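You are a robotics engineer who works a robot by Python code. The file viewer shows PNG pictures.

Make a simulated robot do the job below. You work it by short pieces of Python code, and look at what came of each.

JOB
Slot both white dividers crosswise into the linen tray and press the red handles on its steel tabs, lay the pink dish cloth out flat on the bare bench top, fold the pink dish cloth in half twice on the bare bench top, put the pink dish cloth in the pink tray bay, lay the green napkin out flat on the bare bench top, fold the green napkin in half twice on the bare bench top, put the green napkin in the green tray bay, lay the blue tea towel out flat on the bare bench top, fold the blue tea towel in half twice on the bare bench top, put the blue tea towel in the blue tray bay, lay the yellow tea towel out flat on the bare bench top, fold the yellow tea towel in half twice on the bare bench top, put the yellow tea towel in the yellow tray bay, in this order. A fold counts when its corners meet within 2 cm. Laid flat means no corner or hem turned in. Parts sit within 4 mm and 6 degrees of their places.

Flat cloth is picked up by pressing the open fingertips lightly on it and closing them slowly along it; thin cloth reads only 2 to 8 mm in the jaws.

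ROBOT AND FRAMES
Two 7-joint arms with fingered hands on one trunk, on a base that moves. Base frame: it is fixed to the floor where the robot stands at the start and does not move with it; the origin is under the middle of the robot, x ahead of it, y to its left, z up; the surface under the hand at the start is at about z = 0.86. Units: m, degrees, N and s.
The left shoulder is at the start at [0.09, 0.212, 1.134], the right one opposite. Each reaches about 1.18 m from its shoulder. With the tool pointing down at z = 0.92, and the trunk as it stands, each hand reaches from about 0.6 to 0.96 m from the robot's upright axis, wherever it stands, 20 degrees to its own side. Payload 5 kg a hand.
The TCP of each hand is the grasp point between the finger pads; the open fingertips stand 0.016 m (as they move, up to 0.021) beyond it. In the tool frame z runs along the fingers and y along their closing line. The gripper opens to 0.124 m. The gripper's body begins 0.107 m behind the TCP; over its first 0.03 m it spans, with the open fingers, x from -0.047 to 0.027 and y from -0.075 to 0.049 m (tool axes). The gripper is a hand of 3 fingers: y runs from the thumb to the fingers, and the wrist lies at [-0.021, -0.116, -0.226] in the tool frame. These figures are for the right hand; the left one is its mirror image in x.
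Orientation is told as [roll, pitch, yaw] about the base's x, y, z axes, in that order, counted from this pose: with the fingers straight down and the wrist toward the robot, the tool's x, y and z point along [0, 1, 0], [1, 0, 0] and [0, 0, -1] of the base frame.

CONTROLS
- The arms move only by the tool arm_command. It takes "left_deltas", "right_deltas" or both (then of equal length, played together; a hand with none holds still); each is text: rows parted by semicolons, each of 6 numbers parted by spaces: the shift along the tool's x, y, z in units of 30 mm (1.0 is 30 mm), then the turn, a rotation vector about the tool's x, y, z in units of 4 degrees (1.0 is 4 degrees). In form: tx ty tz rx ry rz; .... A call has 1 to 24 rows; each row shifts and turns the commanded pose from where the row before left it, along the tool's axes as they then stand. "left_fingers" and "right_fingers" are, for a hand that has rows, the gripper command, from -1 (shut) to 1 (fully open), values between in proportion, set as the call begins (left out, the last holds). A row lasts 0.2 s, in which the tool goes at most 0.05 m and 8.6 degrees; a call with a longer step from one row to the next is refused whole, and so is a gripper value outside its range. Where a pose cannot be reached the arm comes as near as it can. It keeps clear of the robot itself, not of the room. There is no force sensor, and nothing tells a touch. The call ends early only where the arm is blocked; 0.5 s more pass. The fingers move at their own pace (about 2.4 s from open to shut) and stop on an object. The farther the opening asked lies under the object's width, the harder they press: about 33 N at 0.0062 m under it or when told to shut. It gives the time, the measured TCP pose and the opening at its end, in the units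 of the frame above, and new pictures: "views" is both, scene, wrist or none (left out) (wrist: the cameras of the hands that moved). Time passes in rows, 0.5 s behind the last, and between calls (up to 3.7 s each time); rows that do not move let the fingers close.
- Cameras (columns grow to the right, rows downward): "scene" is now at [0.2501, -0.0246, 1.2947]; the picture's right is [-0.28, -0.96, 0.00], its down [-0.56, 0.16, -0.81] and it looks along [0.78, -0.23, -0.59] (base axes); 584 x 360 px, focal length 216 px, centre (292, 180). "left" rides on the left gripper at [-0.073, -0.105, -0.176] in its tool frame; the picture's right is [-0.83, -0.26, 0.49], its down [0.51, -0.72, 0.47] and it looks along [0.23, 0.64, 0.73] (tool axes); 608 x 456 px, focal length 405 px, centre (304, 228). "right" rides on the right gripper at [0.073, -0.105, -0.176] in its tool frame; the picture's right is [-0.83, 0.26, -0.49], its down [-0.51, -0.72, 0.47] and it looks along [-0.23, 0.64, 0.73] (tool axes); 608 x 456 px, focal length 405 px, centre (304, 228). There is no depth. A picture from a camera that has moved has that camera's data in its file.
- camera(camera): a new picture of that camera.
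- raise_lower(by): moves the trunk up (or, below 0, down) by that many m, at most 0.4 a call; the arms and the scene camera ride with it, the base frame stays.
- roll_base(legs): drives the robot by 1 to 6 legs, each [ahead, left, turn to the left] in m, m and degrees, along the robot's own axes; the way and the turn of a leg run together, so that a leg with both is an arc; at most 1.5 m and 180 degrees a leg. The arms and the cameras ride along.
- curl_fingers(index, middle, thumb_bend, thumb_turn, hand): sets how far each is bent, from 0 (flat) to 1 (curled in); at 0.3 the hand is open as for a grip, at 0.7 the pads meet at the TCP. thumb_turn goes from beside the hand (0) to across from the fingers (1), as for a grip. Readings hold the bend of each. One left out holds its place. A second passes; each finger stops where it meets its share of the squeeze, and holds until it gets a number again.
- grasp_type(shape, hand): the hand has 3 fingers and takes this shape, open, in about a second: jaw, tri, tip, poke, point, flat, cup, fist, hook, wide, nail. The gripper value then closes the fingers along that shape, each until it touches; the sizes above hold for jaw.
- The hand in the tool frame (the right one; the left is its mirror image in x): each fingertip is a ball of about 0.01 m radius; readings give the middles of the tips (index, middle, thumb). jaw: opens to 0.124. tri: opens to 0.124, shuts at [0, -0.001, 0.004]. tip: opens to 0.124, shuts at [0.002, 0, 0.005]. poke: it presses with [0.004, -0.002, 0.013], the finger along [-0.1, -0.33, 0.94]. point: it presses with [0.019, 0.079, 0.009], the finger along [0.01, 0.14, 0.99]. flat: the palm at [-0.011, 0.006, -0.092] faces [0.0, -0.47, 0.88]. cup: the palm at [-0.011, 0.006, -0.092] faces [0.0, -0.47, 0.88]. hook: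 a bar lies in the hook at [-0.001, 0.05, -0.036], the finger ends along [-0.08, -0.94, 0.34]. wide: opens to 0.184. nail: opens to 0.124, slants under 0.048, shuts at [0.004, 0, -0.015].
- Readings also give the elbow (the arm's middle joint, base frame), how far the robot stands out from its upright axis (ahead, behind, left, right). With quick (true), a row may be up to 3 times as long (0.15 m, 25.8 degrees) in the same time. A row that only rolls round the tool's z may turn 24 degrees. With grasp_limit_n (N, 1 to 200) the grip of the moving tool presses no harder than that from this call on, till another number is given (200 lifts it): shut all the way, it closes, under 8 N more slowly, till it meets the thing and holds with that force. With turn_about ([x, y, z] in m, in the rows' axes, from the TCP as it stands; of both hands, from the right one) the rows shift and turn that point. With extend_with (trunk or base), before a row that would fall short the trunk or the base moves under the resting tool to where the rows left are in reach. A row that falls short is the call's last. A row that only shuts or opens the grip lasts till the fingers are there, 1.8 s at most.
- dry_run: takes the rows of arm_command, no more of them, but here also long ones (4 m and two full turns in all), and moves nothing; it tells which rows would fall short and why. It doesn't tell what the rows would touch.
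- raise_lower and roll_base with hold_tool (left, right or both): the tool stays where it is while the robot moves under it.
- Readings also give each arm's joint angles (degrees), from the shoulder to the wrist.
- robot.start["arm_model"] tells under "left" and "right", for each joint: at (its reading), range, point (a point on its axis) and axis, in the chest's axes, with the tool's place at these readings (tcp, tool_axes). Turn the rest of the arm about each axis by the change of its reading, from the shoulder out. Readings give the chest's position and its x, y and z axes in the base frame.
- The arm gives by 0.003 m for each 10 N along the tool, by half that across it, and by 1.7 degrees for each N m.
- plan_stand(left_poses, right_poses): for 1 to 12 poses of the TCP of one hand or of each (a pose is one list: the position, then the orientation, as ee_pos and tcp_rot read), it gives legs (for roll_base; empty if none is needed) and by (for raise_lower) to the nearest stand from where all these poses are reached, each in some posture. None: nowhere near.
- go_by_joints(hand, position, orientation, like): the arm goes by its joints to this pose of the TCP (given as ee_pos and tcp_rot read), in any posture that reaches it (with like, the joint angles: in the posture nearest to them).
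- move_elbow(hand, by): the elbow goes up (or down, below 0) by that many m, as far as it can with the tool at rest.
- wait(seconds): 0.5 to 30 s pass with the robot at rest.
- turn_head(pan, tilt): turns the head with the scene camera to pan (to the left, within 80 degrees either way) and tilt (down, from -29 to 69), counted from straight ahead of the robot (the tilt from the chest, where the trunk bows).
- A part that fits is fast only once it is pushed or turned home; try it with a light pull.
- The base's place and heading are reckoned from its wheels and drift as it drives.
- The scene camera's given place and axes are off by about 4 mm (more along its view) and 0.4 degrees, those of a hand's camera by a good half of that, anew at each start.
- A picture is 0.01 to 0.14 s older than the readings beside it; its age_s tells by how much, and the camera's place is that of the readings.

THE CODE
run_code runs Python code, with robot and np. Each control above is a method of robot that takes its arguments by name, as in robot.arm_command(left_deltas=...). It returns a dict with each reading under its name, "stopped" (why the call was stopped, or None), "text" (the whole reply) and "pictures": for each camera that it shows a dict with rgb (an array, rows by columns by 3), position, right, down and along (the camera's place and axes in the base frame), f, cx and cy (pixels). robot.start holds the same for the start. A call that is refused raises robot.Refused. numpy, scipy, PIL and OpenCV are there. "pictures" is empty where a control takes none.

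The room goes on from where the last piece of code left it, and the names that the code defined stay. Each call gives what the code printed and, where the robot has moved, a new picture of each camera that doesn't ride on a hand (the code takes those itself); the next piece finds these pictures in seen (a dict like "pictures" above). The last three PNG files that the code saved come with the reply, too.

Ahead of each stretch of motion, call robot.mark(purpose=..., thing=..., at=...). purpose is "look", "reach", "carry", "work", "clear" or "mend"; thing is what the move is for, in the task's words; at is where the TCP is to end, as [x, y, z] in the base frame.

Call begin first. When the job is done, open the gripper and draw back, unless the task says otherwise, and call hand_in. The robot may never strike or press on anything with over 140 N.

Request:
begin()

```text
The code runs in /workdir/runs/start0.
clock: 0.0
left_ee_pos: [0.8324, 0.1271, 1.1557]
left_tcp_rot: [0.1, 0.0, 0.1]
left_opening: 0.1239
left_shape: jaw
left_bend: [0.3, 0.3, 0.3, 0.97]
left_fingertips: [[-0.0086, 0.071, 0.005], [0.0156, 0.0706, 0.0051], [0.0005, -0.0723, 0.0018]]
left_joint angles: [108.2, 21.2, -32.0, 94.8, 38.6, -115.1, 35.2]
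left_elbow: [0.5348, 0.3658, 1.0444]
right_ee_pos: [0.6276, -0.4616, 1.1292]
right_tcp_rot: [-0.1, 0.0, 0.0]
right_opening: 0.1233
right_shape: jaw
right_bend: [0.3, 0.3, 0.3, 0.97]
right_fingertips: [[0.0091, 0.0705, 0.0045], [-0.0155, 0.0722, 0.0055], [0.0, -0.0723, 0.0019]]
right_joint angles: [36.5, 105.5, 15.6, 116.1, 93.4, -66.9, 32.0]
right_elbow: [0.121, -0.6702, 1.2705]
trunk travel left (down, up): [-0.325, 0.238]
robot x, y, heading: [0.0005, 0.0003, -0.0]
stands out: [0.927, 0.289, 0.458, 0.76]
chest position: [0.0749, -0.0008, 1.1449]
chest axes: [[0.8311, 0.0, -0.5561], [0.0, 1.0, 0.0], [0.5561, 0.0, 0.8311]]
head pan, tilt: [-16.2, 35.9]
at 0 s; pictures: scene
```

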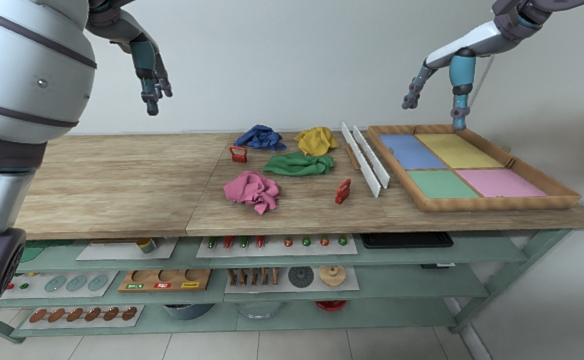

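```python
import numpy as np, cv2, json
from PIL import Image
print(robot.start.keys())
for k,v in robot.start.items():
    if k not in('pictures','text'): print(k,v)
def save(p,name,scale=1,crop=None):
    im=p['rgb'] if isinstance(p,dict) else p
    if crop: im=im[crop[1]:crop[3],crop[0]:crop[2]]
    im=Image.fromarray(np.asarray(im,dtype=np.uint8))
    if scale!=1: im=im.resize((int(im.width*scale),int(im.height*scale)),Image.BICUBIC)
    im.save(name)
P0={}
for c in ['scene','left','right']:
    r=robot.camera(camera=c)
    P0[c]=r['pictures'][c]
    print({k:v for k,v in P0[c].items() if k!='rgb'})
save(P0['scene'],'s.png',4,(200,100,584,240))
save(P0['left'],'l.png',1.5)
save(P0['right'],'r.png',1.5)
print([m for m in dir(robot) if not m.startswith('_')])
```

```text
dict_keys(['stopped', 'text', 'clock', 'left_ee_pos', 'left_tcp_rot', 'left_opening', 'left_shape', 'left_bend', 'left_fingertips', 'left_joint angles', 'left_elbow', 'right_ee_pos', 'right_tcp_rot', 'right_opening', 'right_shape', 'right_bend', 'right_fingertips', 'right_joint angles', 'right_elbow', 'trunk travel left (down, up)', 'robot x, y, heading', 'stands out', 'chest position', 'chest axes', 'head pan, tilt', 'pictures', 'arm_model'])
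stopped None
clock 0.0
left_ee_pos [0.8324, 0.1271, 1.1557]
left_tcp_rot [0.1, 0.0, 0.1]
left_opening 0.1239
left_shape jaw
left_bend [0.3, 0.3, 0.3, 0.97]
left_fingertips [[-0.0086, 0.071, 0.005], [0.0156, 0.0706, 0.0051], [0.0005, -0.0723, 0.0018]]
left_joint angles [108.2, 21.2, -32.0, 94.8, 38.6, -115.1, 35.2]
left_elbow [0.5348, 0.3658, 1.0444]
right_ee_pos [0.6276, -0.4616, 1.1292]
right_tcp_rot [-0.1, 0.0, 0.0]
right_opening 0.1233
right_shape jaw
right_bend [0.3, 0.3, 0.3, 0.97]
right_fingertips [[0.0091, 0.0705, 0.0045], [-0.0155, 0.0722, 0.0055], [0.0, -0.0723, 0.0019]]
right_joint angles [36.5, 105.5, 15.6, 116.1, 93.4, -66.9, 32.0]
right_elbow [0.121, -0.6702, 1.2705]
trunk travel left (down, up) [-0.325, 0.238]
robot x, y, heading [0.0005, 0.0003, -0.0]
stands out [0.927, 0.289, 0.458, 0.76]
chest position [0.0749, -0.0008, 1.1449]
chest axes [[0.8311, 0.0, -0.5561], [0.0, 1.0, 0.0], [0.5561, 0.0, 0.8311]]
head pan, tilt [-16.2, 35.9]
arm_model {'left': {'at': [108.22, 21.19, -31.96, 94.81, 38.63, -115.13, 35.21], 'range': [[-66.0, 170.0], [-23.0, 147.0], [-147.0, 147.0], [2.0, 144.0], [-164.0, 164.0], [-115.0, 115.0], [-172.0, 172.0]], 'point': [[0.02, 0.1279, 0.0], [0.02, 0.2117, 0.0], [0.1471, 0.2636, 0.0418], [0.4407, 0.3669, 0.1706], [0.4499, 0.3046, 0.3021], [0.4026, 0.1478, 0.5538], [0.4545, 0.1478, 0.5357]], 'axis': [[0.0, -1.0, 0.0], [-0.3127, 0.0, 0.9499], [-0.8856, -0.3614, -0.2916], [0.4568, -0.7911, -0.4069], [0.1575, 0.5221, -0.8382], [-0.1898, -0.817, -0.5445], [-0.9443, 0.0, 0.3291]], 'slides': [False, False, False, False, False, False, False], 'tcp': [0.6242, 0.1265, 0.4307], 'tool_axes': [[0.0, 1.0, 0.0], [0.8311, 0.0, 0.5561], [0.5561, 0.0, -0.8311]]}, 'right': {'at': [36.46, 105.52, 15.63, 116.06, 93.37, -66.9, 32.04], 'range': [[-66.0, 170.0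], [-23.0, 147.0], [-147.0, 147.0], [2.0, 144.0], [-164.0, 164.0], [-115.0, 115.0], [-172.0, 172.0]], 'point': [[0.02, -0.128, 0.0], [0.02, -0.2117, 0.0], [-0.0028, -0.35, 0.0309], [-0.0338, -0.6701, 0.131], [0.0595, -0.6311, 0.236], [0.2478, -0.4846, 0.4184], [0.2997, -0.4846, 0.4003]], 'axis': [[0.0, -1.0, 0.0], [-0.8043, 0.0, -0.5943], [-0.159, -0.9635, 0.2152], [-0.7681, 0.2577, 0.5862], [0.6271, 0.488, 0.6072], [0.1745, -0.8476, 0.501], [0.9443, -0.0001, -0.329]], 'slides': [False, False, False, False, False, False, False], 'tcp': [0.4694, -0.4632, 0.2954], 'tool_axes': [[0.0, 1.0, 0.0], [0.8311, 0.0, 0.5562], [0.5562, -0.0001, -0.8311]]}}
{'position': array([ 0.2501, -0.0246,  1.2947]), 'right': array([-0.2784, -0.9605,  0.    ]), 'down': array([-0.5636,  0.1634, -0.8097]), 'along': array([ 0.7777, -0.2254, -0.5868]), 'f': 216.2, 'cx': 292.0, 'cy': 180.0, 'age_s': 0.024}
{'position': array([0.7261, 0.0541, 1.3312]), 'right': array([-0.2629, -0.8299, -0.492 ]), 'down': array([-0.721 ,  0.5079, -0.4715]), 'along': array([ 0.6412,  0.2307, -0.7318]), 'f': 404.7, 'cx': 304.0, 'cy': 228.0, 'age_s': 0.033}
{'position': array([ 0.5242, -0.3907,  1.3048]), 'right': array([ 0.2611, -0.8305,  0.4921]), 'down': array([-0.7229, -0.506 , -0.4704]), 'along': array([ 0.6396, -0.2329, -0.7325]), 'f': 404.7, 'cx': 304.0, 'cy': 228.0, 'age_s': 0.032}
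['Refused', 'start']
at 0 s; pictures: s.png, l.png, r.png
```

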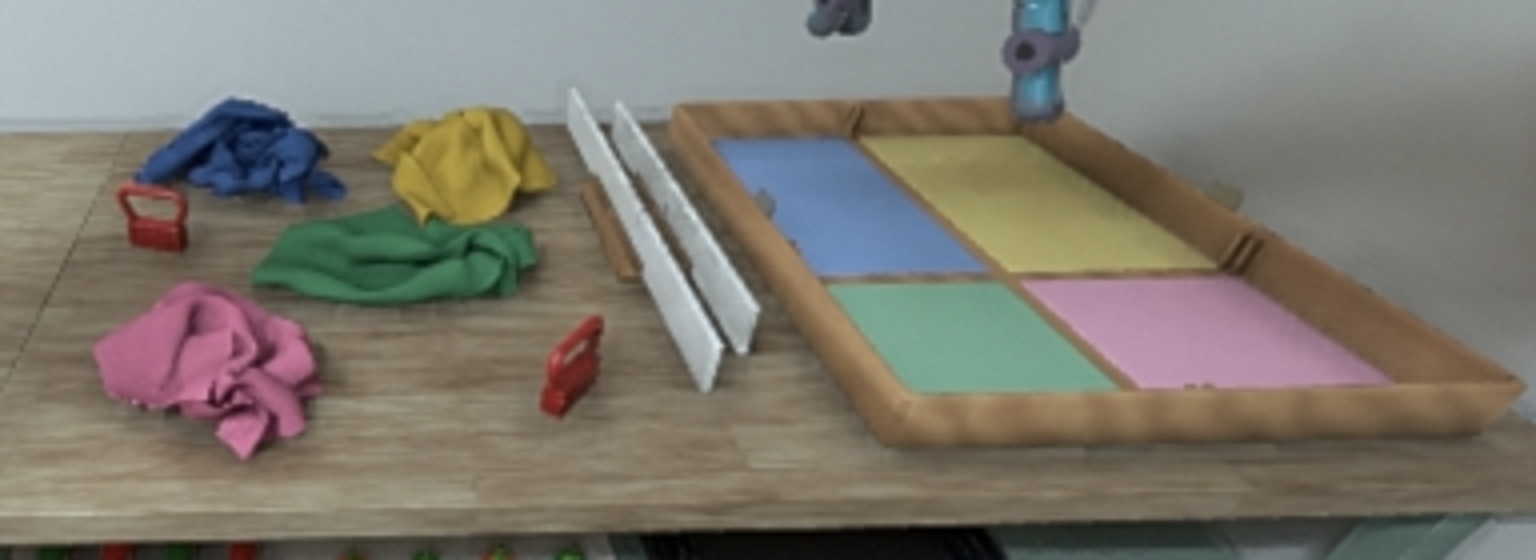

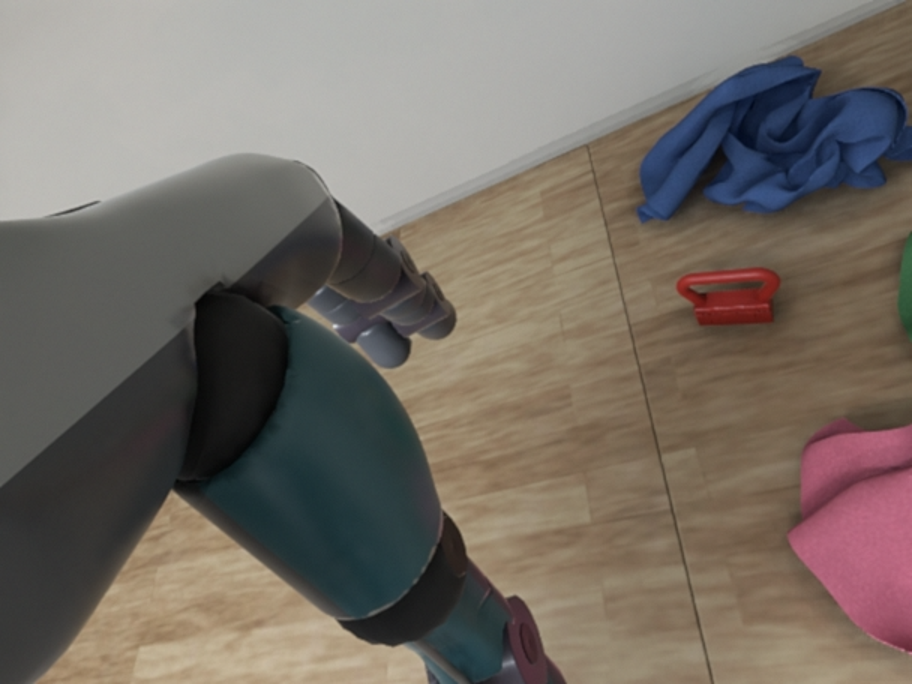

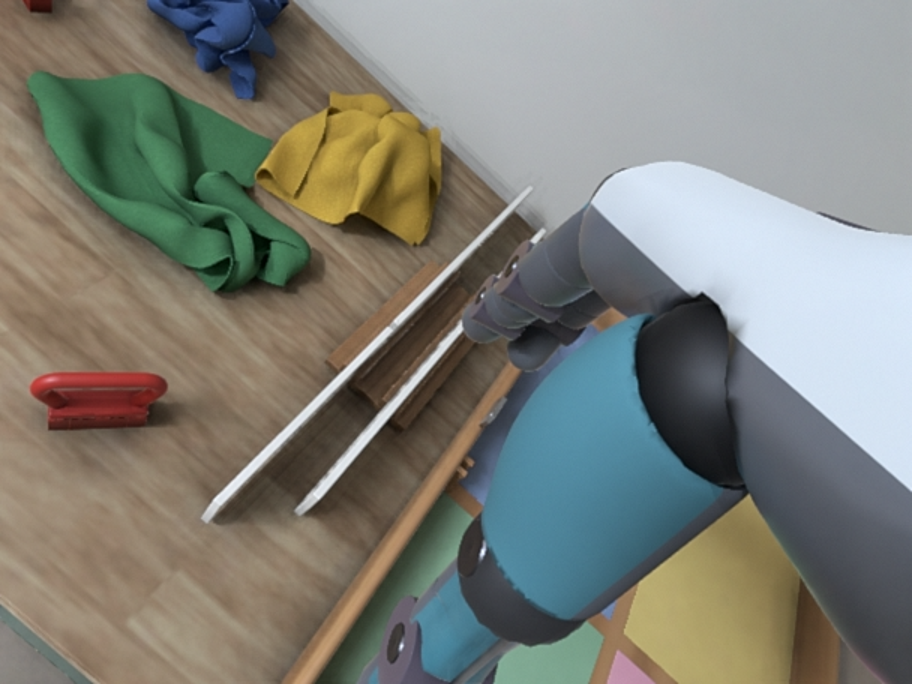

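```python
import time
src='''
import numpy as np, cv2
from PIL import Image, ImageDraw
from scipy.spatial.transform import Rotation as Rot
def save(p,name,scale=1,crop=None,grid=None,gamma=1):
    im=p['rgb'] if isinstance(p,dict) else p
    x0=y0=0
    if crop:
        im=im[crop[1]:crop[3],crop[0]:crop[2]]; x0,y0=crop[:2]
    im=np.asarray(im,dtype=np.float32)
    if gamma!=1: im=255*(im/255)**gamma
    if scale!=1: im=cv2.resize(im,None,fx=scale,fy=scale,interpolation=cv2.INTER_CUBIC)
    im=Image.fromarray(np.clip(im,0,255).astype(np.uint8))
    if grid:
        d=ImageDraw.Draw(im)
        for u in range((x0//grid+1)*grid,x0+int(im.width/scale),grid):
            X=(u-x0)*scale; d.line([X,0,X,6],fill=(255,0,0)); d.text((X+2,6),str(u),fill=(255,0,0))
            for v in range((y0//grid+1)*grid,y0+int(im.height/scale),grid):
                Y=(v-y0)*scale; d.line([X-2,Y,X+2,Y],fill=(0,255,255)); d.line([X,Y-2,X,Y+2],fill=(0,255,255))
        for v in range((y0//grid+1)*grid,y0+int(im.height/scale),grid):
            Y=(v-y0)*scale; d.line([0,Y,6,Y],fill=(255,0,0)); d.text((8,Y-5),str(v),fill=(255,0,0))
    im.save(name)
def ray(p,u,v):
    d=p['along']+p['right']*(u-p['cx'])/p['f']+p['down']*(v-p['cy'])/p['f']
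    return d/np.linalg.norm(d)
def bp(p,u,v,z=0.86):
    d=ray(p,u,v); o=p['position']
    return o+d*(z-o[2])/d[2]
def proj(p,X):
    X=np.asarray(X,float)-p['position']
    w=X@p['along']
    return np.stack([p['cx']+p['f']*(X@p['right'])/w,p['cy']+p['f']*(X@p['down'])/w],-1)
def tri(*obs):
    A=np.zeros((3,3));b=np.zeros(3)
    for p,u,v in obs:
        d=ray(p,u,v);M=np.eye(3)-np.outer(d,d);A+=M;b+=M@p['position']
    X=np.linalg.solve(A,b)
    return X,[np.round(proj(p,X)-[u,v],1) for p,u,v in obs]
def ortho(p,xr,yr,z=0.86,res=0.001):
    xs=np.arange(xr[1],xr[0],-res)-res/2; ys=np.arange(yr[1],yr[0],-res)-res/2
    X,Y=np.meshgrid(xs,ys,indexing='ij')
    W=np.stack([X,Y,np.full_like(X,z)],-1)
    uv=proj(p,W).astype(np.float32)-0.5
    uv[((W-p['position'])@p['along'])<0.01]=-10
    return cv2.remap(np.asarray(p['rgb'],np.float32),uv[...,0],uv[...,1],cv2.INTER_CUBIC)
def top(p,name,xr,yr,z=0.86,res=0.001,step=0.05,pts=None,gamma=1):
    a=np.clip(ortho(p,xr,yr,z,res),0,255)
    a=255*(a/255)**gamma
    im=Image.fromarray(a.astype(np.uint8)); d=ImageDraw.Draw(im)
    gx=np.arange(np.ceil(xr[0]/step),xr[1]/step)*step; gy=np.arange(np.ceil(yr[0]/step),yr[1]/step)*step
    for x in gx:
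        r=(xr[1]-x)/res; d.text((2,r-5),'%.2f'%x,fill=(255,255,0))
        for y in gy:
            c=(yr[1]-y)/res; d.line([c-3,r,c+3,r],fill=(0,255,255)); d.line([c,r-3,c,r+3],fill=(0,255,255))
    for y in gy:
        c=(yr[1]-y)/res; d.text((c-12,2),'%.2f'%y,fill=(255,255,0))
    if pts is not None:
        for q in pts:
            r=(xr[1]-q[0])/res;c=(yr[1]-q[1])/res; d.ellipse([c-4,r-4,c+4,r+4],outline=(255,0,0))
    if name: im.save(name)
    return im
'''
exec(src)
def cam(c,n=1):
    ps=[robot.camera(camera=c)['pictures'][c] for i in range(n)]
    p=dict(ps[-1]); p['rgb']=np.mean([q['rgb'].astype(np.float32) for q in ps],0)
    return p
t=time.time()
S0=cam('scene',8); R0=cam('right',4); L0=cam('left',4)
print(time.time()-t, robot.camera(camera='scene')['text'])
top(S0,'s.png',(0.45,1.3),(-1.15,0.5),res=0.001)
save(S0,'s2.png',7,(330,110,584,220),grid=20)
save(R0,'r.png',4,(0,100,380,456),grid=20)
```

```text
6.892770290374756 taken
at 0 s; pictures: s.png, s2.png, r.png
```

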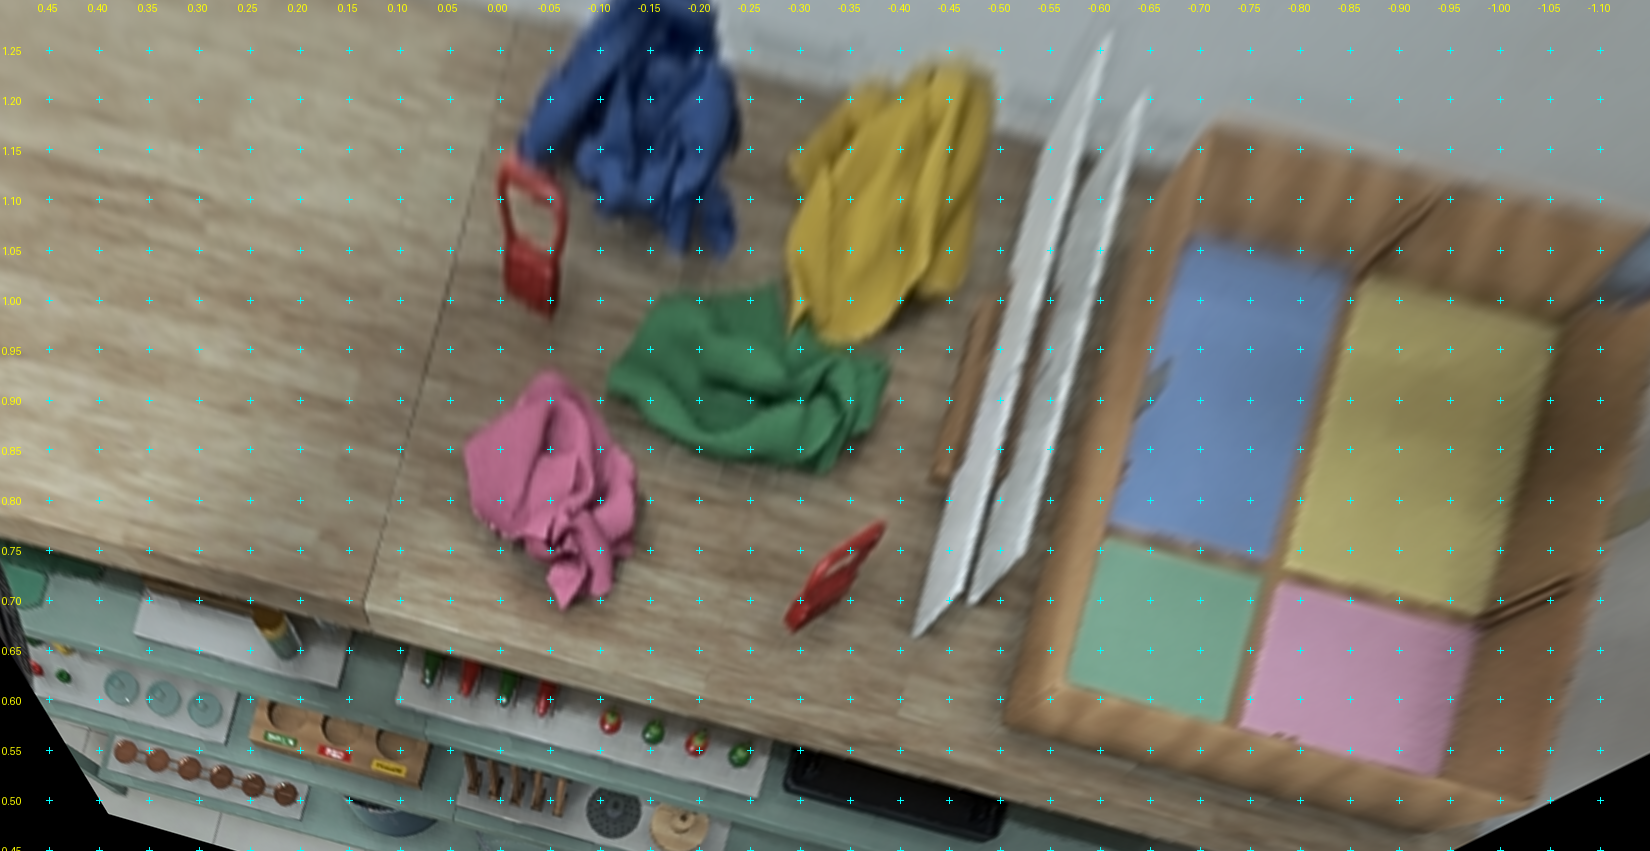

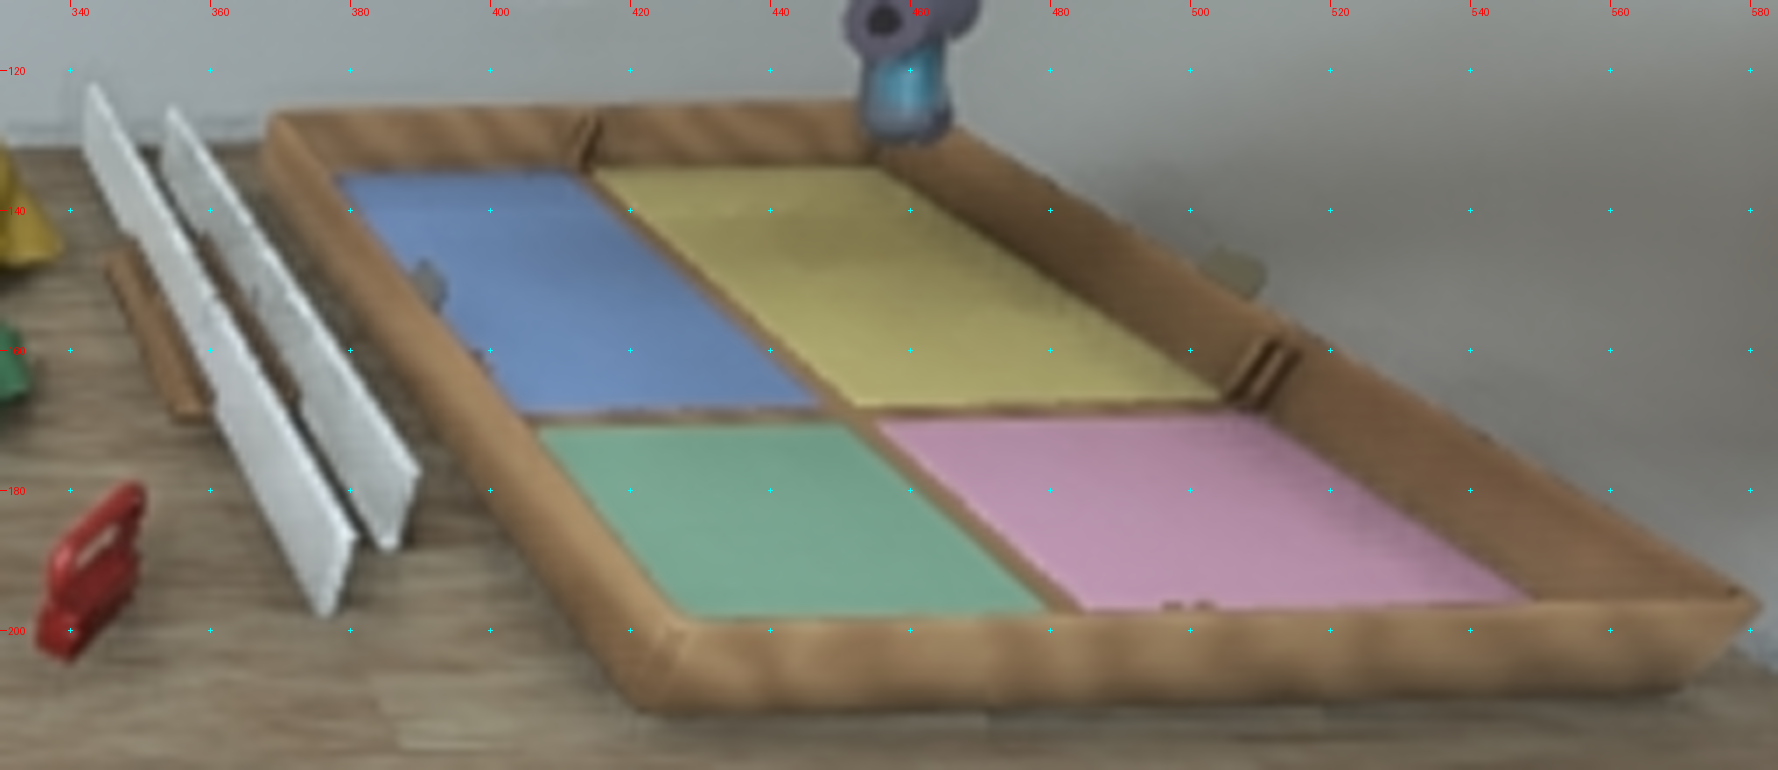

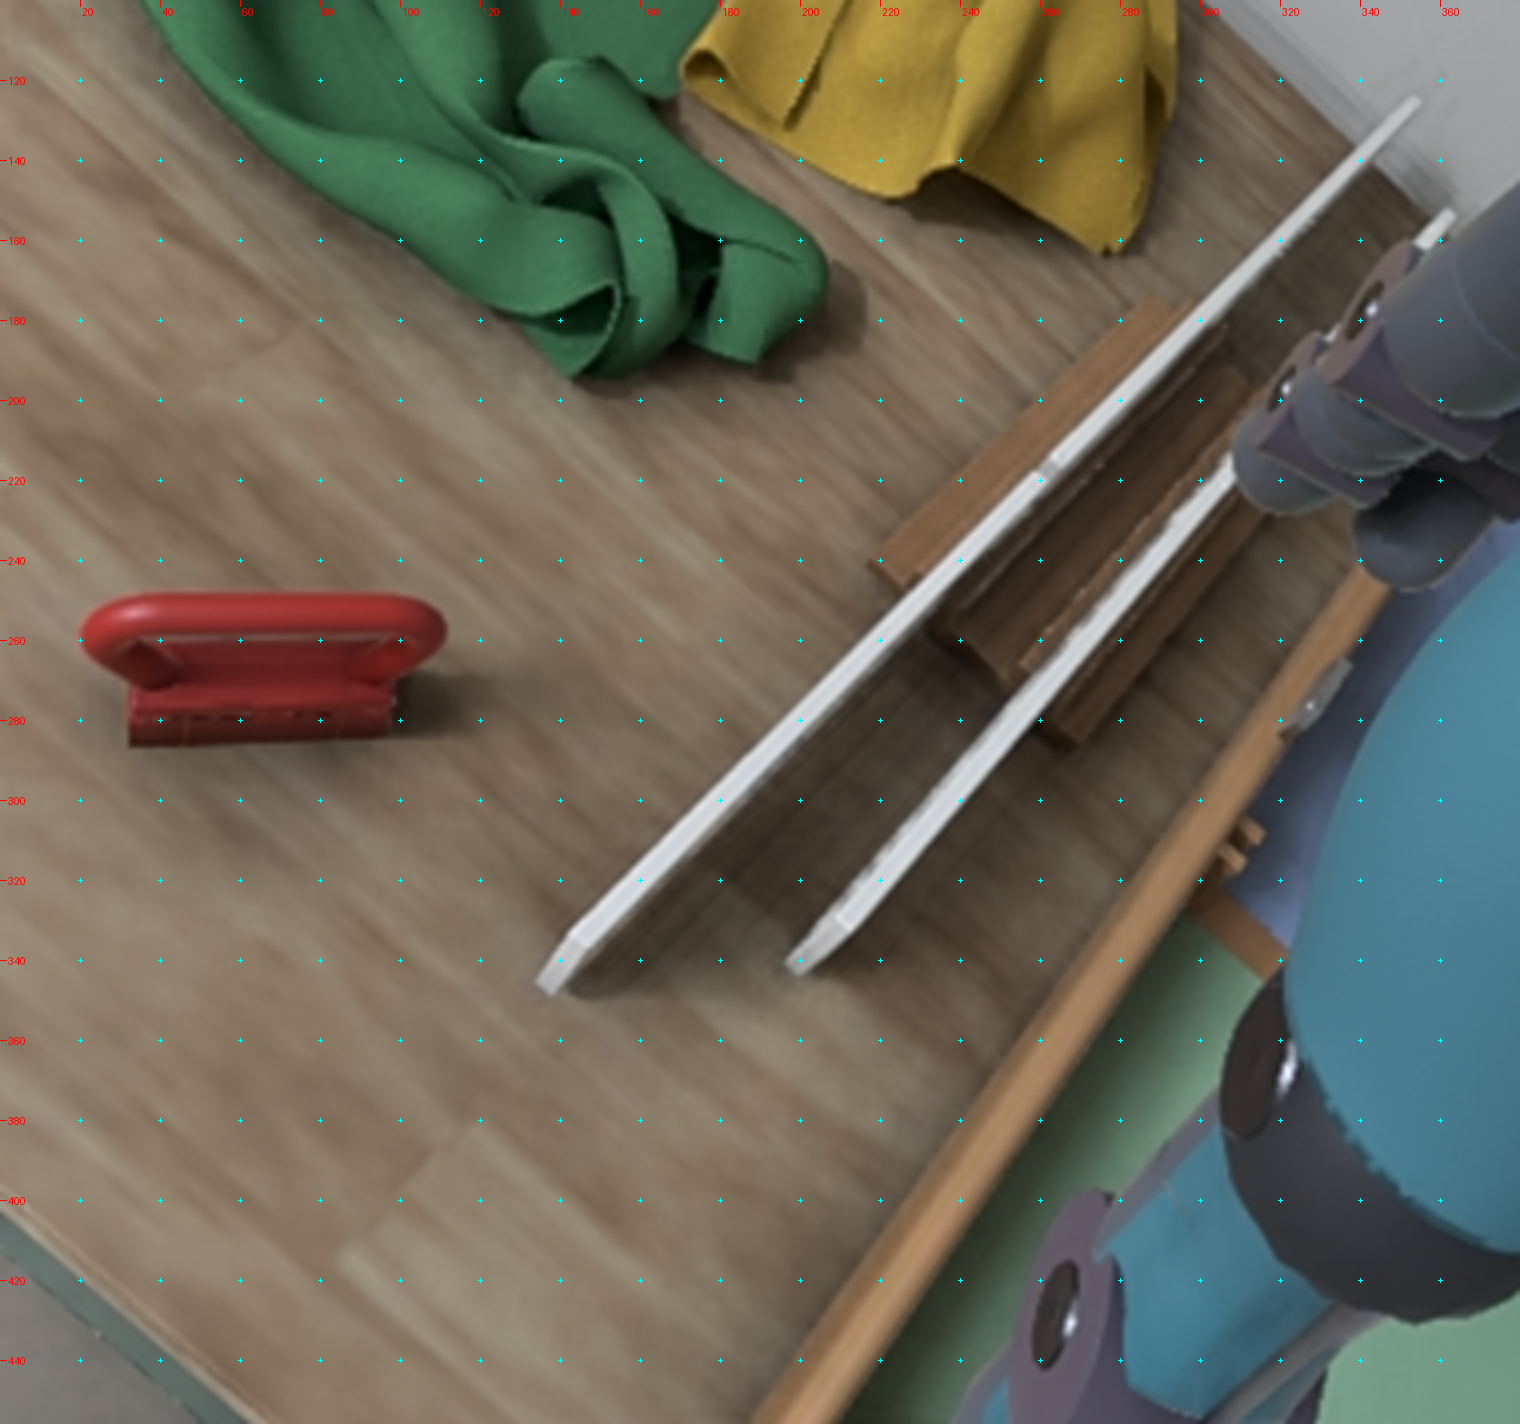

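```python
np.set_printoptions(precision=4,suppress=True,linewidth=150)
for n,a,b in [('A near top',(380,187),(144,336)),('A near bot',(376,197.5),(136.5,348)),('A far top',(343.3,122.5),(354,125)),('A notch',(360,153),(262,217)),
 ('B near top',(389.5,177),(211,331)),('B near bot',(385.5,188),(199,343)),('B far top',(354.5,125.5),(362,153)),('rack near left',(355,169),(217,241)),('rack far left',(345,147.5),(287,174)),('tab',(390.5,147.5),(330,273)),('rail',(398,160),(313,308)),('rail',(399.5,162.5),(308,315))]:
    print(n,*tri((S0,*a),(R0,*b)))
save(S0,'s2.png',12,(215,115,365,215),grid=10)
save(L0,'l.png',5,(400,20,608,240),grid=20)
save(S0,'s3.png',14,(335,115,435,205),grid=10,gamma=1.5)
```

```text
A near top [ 0.6523 -0.4053  0.9129] [array([0.1, 0. ]), array([-0.1, -0.3])]
A near bot [ 0.6536 -0.4055  0.871 ] [array([0.5, 0.3]), array([-0.2, -1.8])]
A far top [ 1.1388 -0.5383  0.91  ] [array([0.2, 0.3]), array([ 0.1, -0.9])]
A notch [ 0.8493 -0.458   0.9106] [array([0.3, 0.3]), array([-0.1, -1.3])]
B near top [ 0.6838 -0.4593  0.9162] [array([0.1, 0.1]), array([-0.1, -0.3])]
B near bot [ 0.6849 -0.4601  0.872 ] [array([0.4, 0.2]), array([-0.2, -1.3])]
B far top [ 1.0811 -0.566   0.9132] [array([0.4, 0.5]), array([ 0.2, -1.7])]
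rack near left [ 0.8125 -0.4255  0.8693] [array([0.5, 0.4]), array([-0.2, -1.9])]
rack far left [ 0.9865 -0.4742  0.864 ] [array([-0.1, -0.1]), array([-0. ,  0.4])]
tab [ 0.8116 -0.5562  0.9357] [array([1.3, 0.8]), array([-0.7, -4.2])]
rail [ 0.7696 -0.5602  0.9097] [array([0.5, 0.3]), array([-0.3, -1.5])]
rail [ 0.7591 -0.5583  0.9065] [array([0.3, 0.1]), array([-0.2, -0.9])]
at 0 s; pictures: s2.png, l.png, s3.png
```

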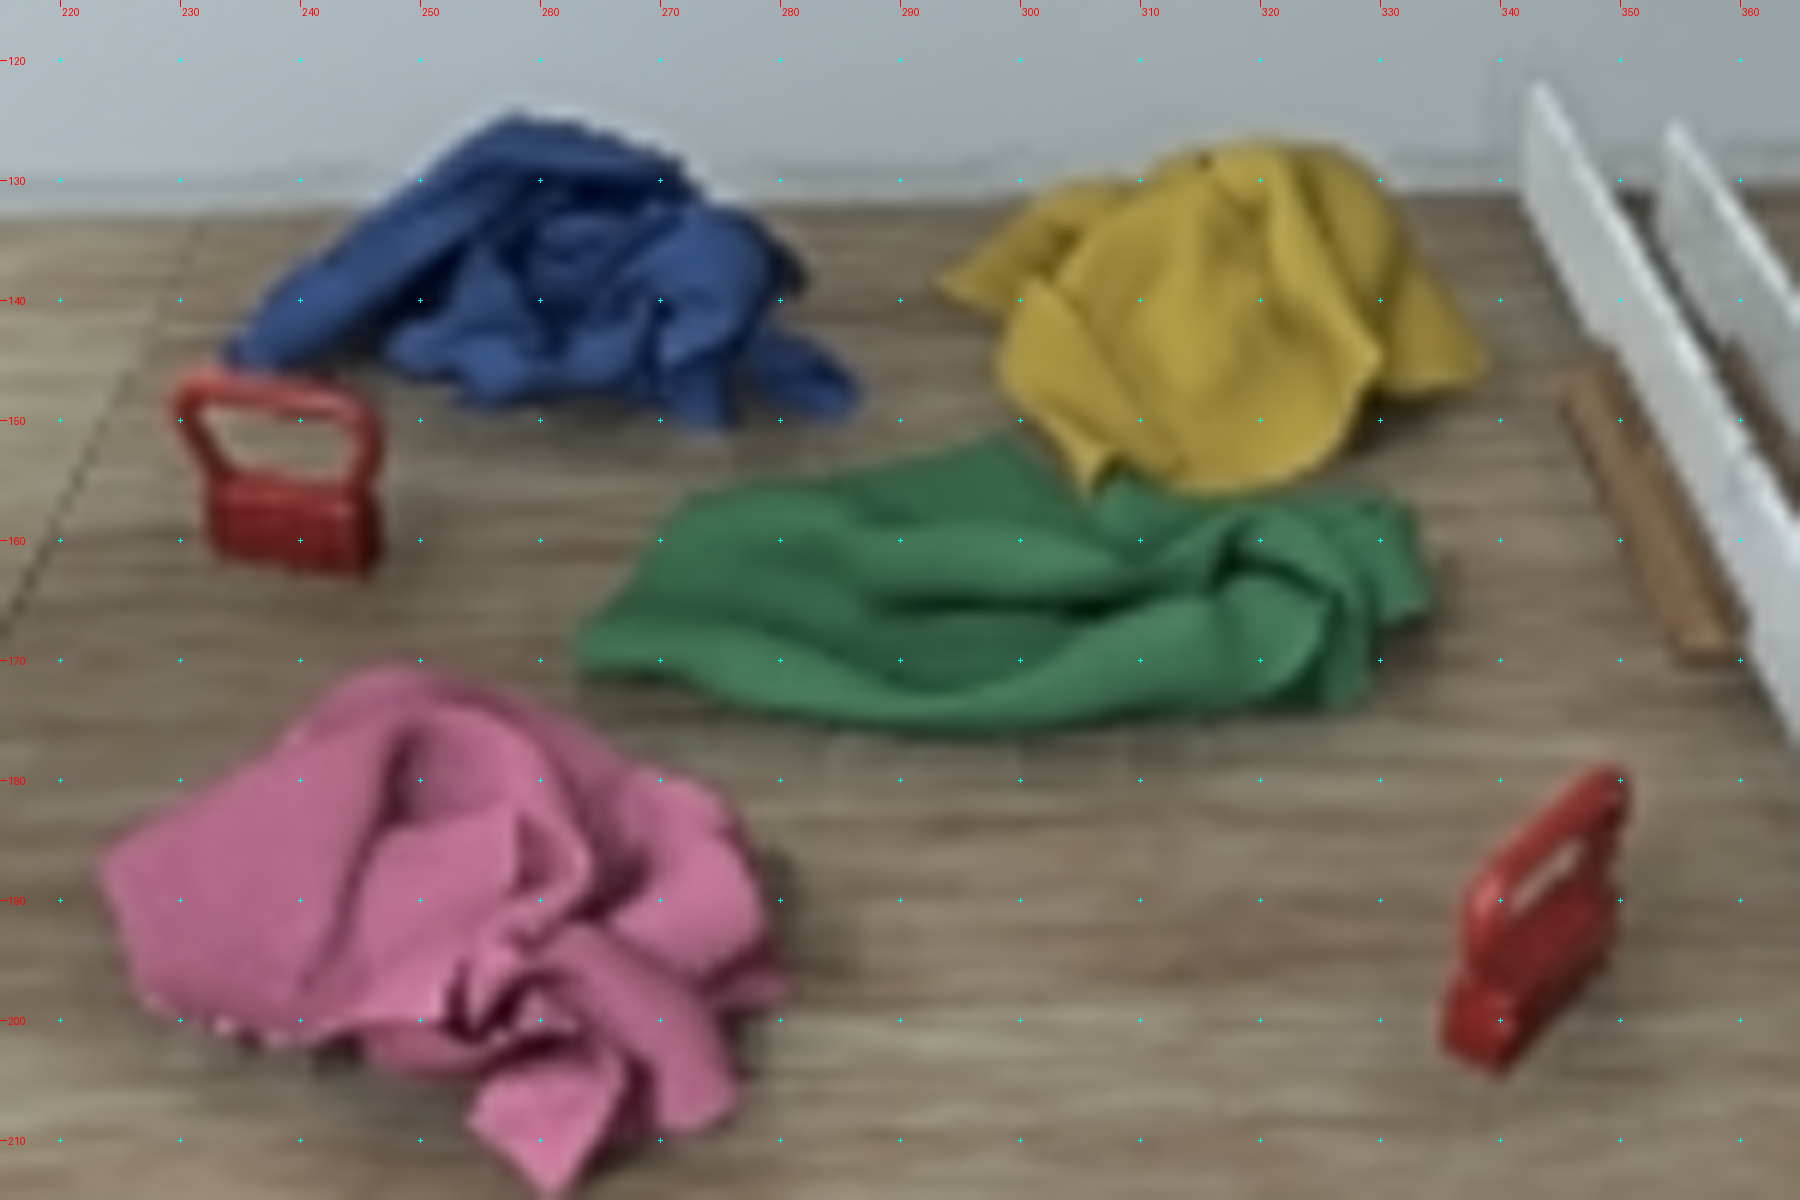

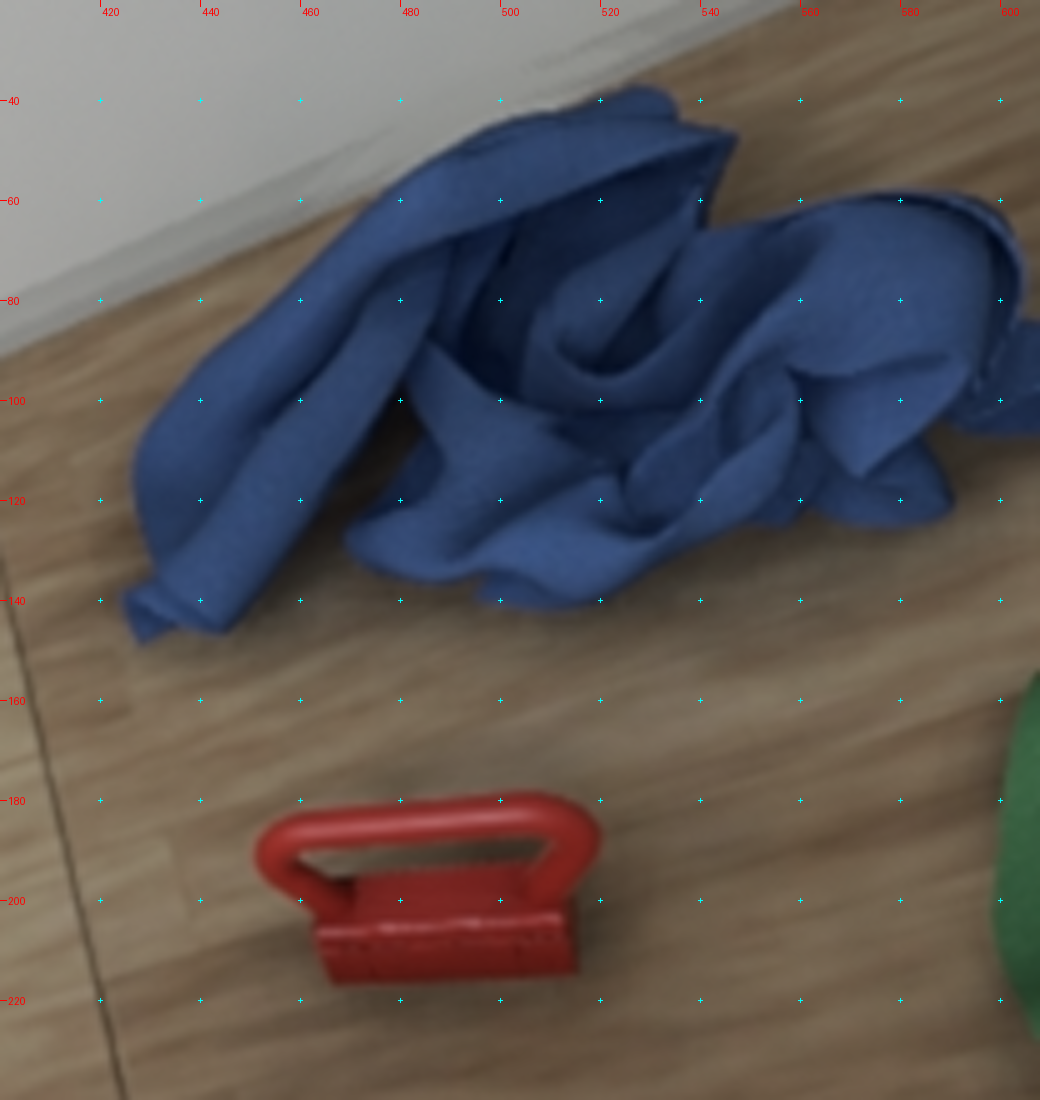

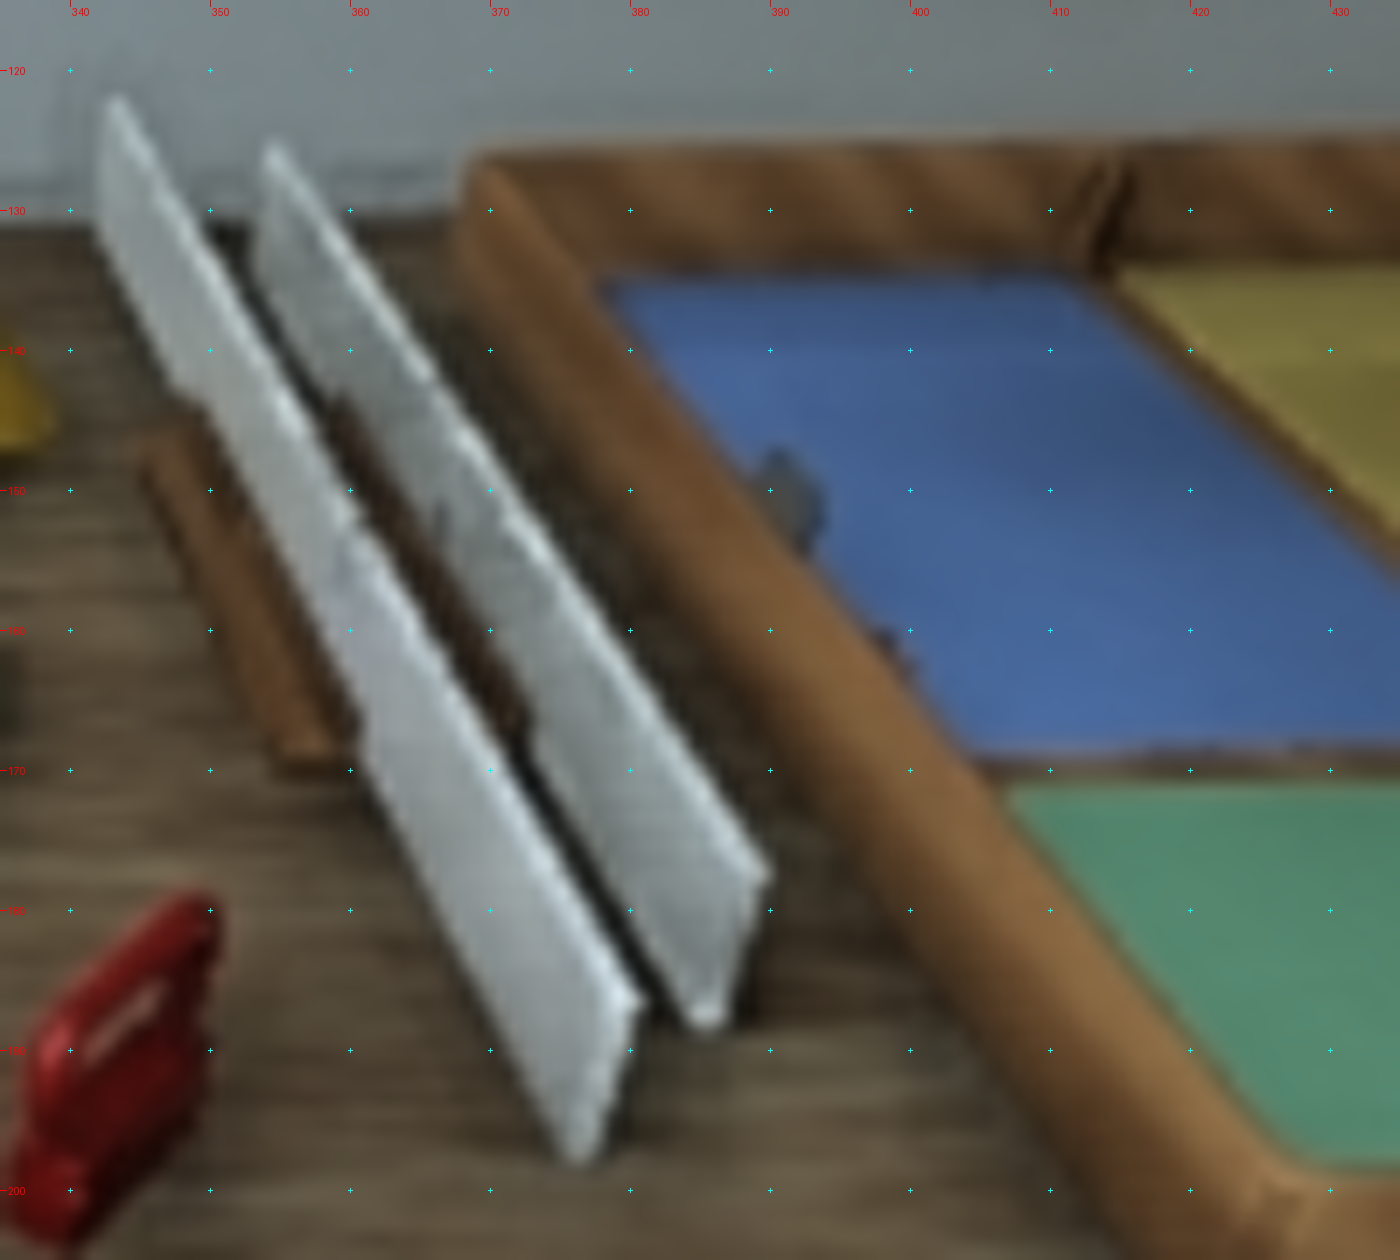

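```python
src2='''
from scipy.optimize import least_squares
AM=robot.start['arm_model']
R0m=np.array([[0,1,0],[1,0,0],[0,0,-1.]]).T   # columns: tool axes in base
def rpy2R(rpy): return Rot.from_euler('xyz',rpy,degrees=True).as_matrix()@R0m
def R2rpy(R): return Rot.from_matrix(R@R0m.T).as_euler('xyz',degrees=True)
def rotm(a,t):
    a=a/np.linalg.norm(a);K=np.array([[0,-a[2],a[1]],[a[2],0,-a[0]],[-a[1],a[0],0]])
    return np.eye(3)+np.sin(t)*K+(1-np.cos(t))*K@K
AMn={h:{k:np.array(AM[h][k],float) for k in ['at','range','point','axis','tcp','tool_axes']} for h in AM}
def fk(h,q,chest,full=False):
    m=AMn[h]; R=np.eye(3); t=np.zeros(3); pts=[]; axs=[]
    for i in range(7):
        pts.append(R@m['point'][i]+t); axs.append(R@m['axis'][i])
        Ri=rotm(m['axis'][i],np.radians(q[i]-m['at'][i])); ti=m['point'][i]-Ri@m['point'][i]
        t=R@ti+t; R=R@Ri
    cp,cR=chest
    p=cR@(R@m['tcp']+t)+cp; Rt=cR@R@m['tool_axes'].T
    if full: return p,Rt,np.array(pts)@cR.T+cp,np.array(axs)@cR.T
    return p,Rt
def chest_of(r): return np.array(r['chest position']),np.array(r['chest axes']).T
def ik(h,p,R,chest,q0,margin=3,iters=60,wq=0.0):
    m=AMn[h]; lo=m['range'][:,0]+margin; hi=m['range'][:,1]-margin
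    q=np.clip(np.array(q0,float),lo,hi)
    for it in range(iters):
        pp,RR,pts,axs=fk(h,q,chest,True)
        e=np.r_[p-pp,0.3*Rot.from_matrix(R@RR.T).as_rotvec()]
        if np.linalg.norm(e)<2e-4: break
        J=np.vstack([np.cross(axs,pp-pts).T,0.3*axs.T])
        free=np.ones(7,bool)
        for k in range(3):
            Jf=J*free
            dq=Jf.T@np.linalg.solve(Jf@Jf.T+1e-4*np.eye(6),e)
            bad=free&(((q<=lo+1e-6)&(dq<0))|((q>=hi-1e-6)&(dq>0)))
            if not bad.any(): break
            free&=~bad
        dq=np.degrees(dq); s=np.abs(dq).max()
        if s>15: dq*=15/s
        q=np.clip(q+dq,lo,hi)
    return q,np.linalg.norm(e)
'''
exec(src2)
st=robot.start
for h in ['left','right']:
    p,R=fk(h,st[h+'_joint angles'],chest_of(st)); print(p,R2rpy(R),st[h+'_ee_pos'])
poses=[[0.8955,-0.472,0.905,0,0,75],[0.8955,-0.472,1.0,0,0,75],[0.80,-0.79,0.905,0,0,75],[0.80,-0.79,1.0,0,0,75],[0.73,-0.78,0.905,0,0,-15],[0.73,-0.78,1.0,0,0,-15],[0.69,-0.305,0.91,0,0,45],[0.70,-0.97,0.96,0,0,75],[0.70,-0.97,1.02,0,0,75]]
lp=[[0.99,-0.03,0.91,0,0,-22],[0.815,-0.556,0.96,0,0,-105],[0.815,-0.556,1.02,0,0,-105]]
r=robot.plan_stand(right_poses=poses);print(r['text'])
r=robot.plan_stand(right_poses=poses,left_poses=lp);print(r['text'])
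print(r)
# tray
for n,uv,z in [('NL bot',(421.5,211.5),0.86),('NR bot',(570,208.5),0.86),('NL top',(426,199.5),0.915),('NR top',(581,196),0.915),('FL top',(369,126.5),0.915),('cross',(452,168.8),0.868),('far floor',(413.5,134),0.868),('right floor',(508,168),0.868),('near rail1',(497.5,196.5),0.908),('near rail2',(502,196.5),0.908),('far rail',(414.5,127),0.908),('right rail1',(511,158.3),0.908),('right rail2',(514,160.3),0.908),('tabR',(506,147),0.935)]:
    print(n,bp(S0,*uv,z))
print([bp(S0,u,v) for u,v in [(100,233),(184,233),(350,231),(520,228),(231,132.5),(350,130.7),(70,135)]])
save(S0,'s.png',3,grid=20)
```

```text
[0.8334 0.1257 1.1553] [0.0394 0.0022 0.0107] [0.8324, 0.1271, 1.1557]
[ 0.629  -0.4637  1.1292] [0.0067 0.0091 0.0661] [0.6276, -0.4616, 1.1292]
legs: [[0.15, -0.3, 0.0]]
by: 0.0
legs: [[0.15, -0.3, 0.0]]
by: 0.0
{'stopped': None, 'text': 'legs: [[0.15, -0.3, 0.0]]\nby: 0.0', 'legs': [[0.15, -0.3, 0.0]], 'by': 0.0, 'pictures': {}}
NL bot [ 0.5763 -0.5038  0.86  ]
NR bot [ 0.4666 -0.9265  0.86  ]
NL top [ 0.5691 -0.4884  0.915 ]
NR top [ 0.4637 -0.9036  0.915 ]
FL top [ 1.0539 -0.6219  0.915 ]
cross [ 0.7207 -0.7644  0.868 ]
far floor [ 1.013 -0.848  0.868]
right floor [ 0.6681 -0.9649  0.868 ]
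near rail1 [ 0.5304 -0.6959  0.908 ]
near rail2 [ 0.5269 -0.7078  0.908 ]
far rail [ 1.0051 -0.8309  0.908 ]
right rail1 [ 0.6725 -0.9538  0.908 ]
right rail2 [ 0.6595 -0.9491  0.908 ]
tabR [ 0.7068 -0.9573  0.935 ]
[array([0.741, 0.345, 0.86 ]), array([0.6811, 0.1384, 0.86  ]), array([ 0.5687, -0.273 ,  0.86  ]), array([ 0.4537, -0.7062,  0.86  ]), array([ 1.292 , -0.0143,  0.86  ]), array([ 1.1489, -0.587 ,  0.86  ]), array([1.4774, 0.7308, 0.86  ])]
at 0 s; pictures: scene, s.png
```

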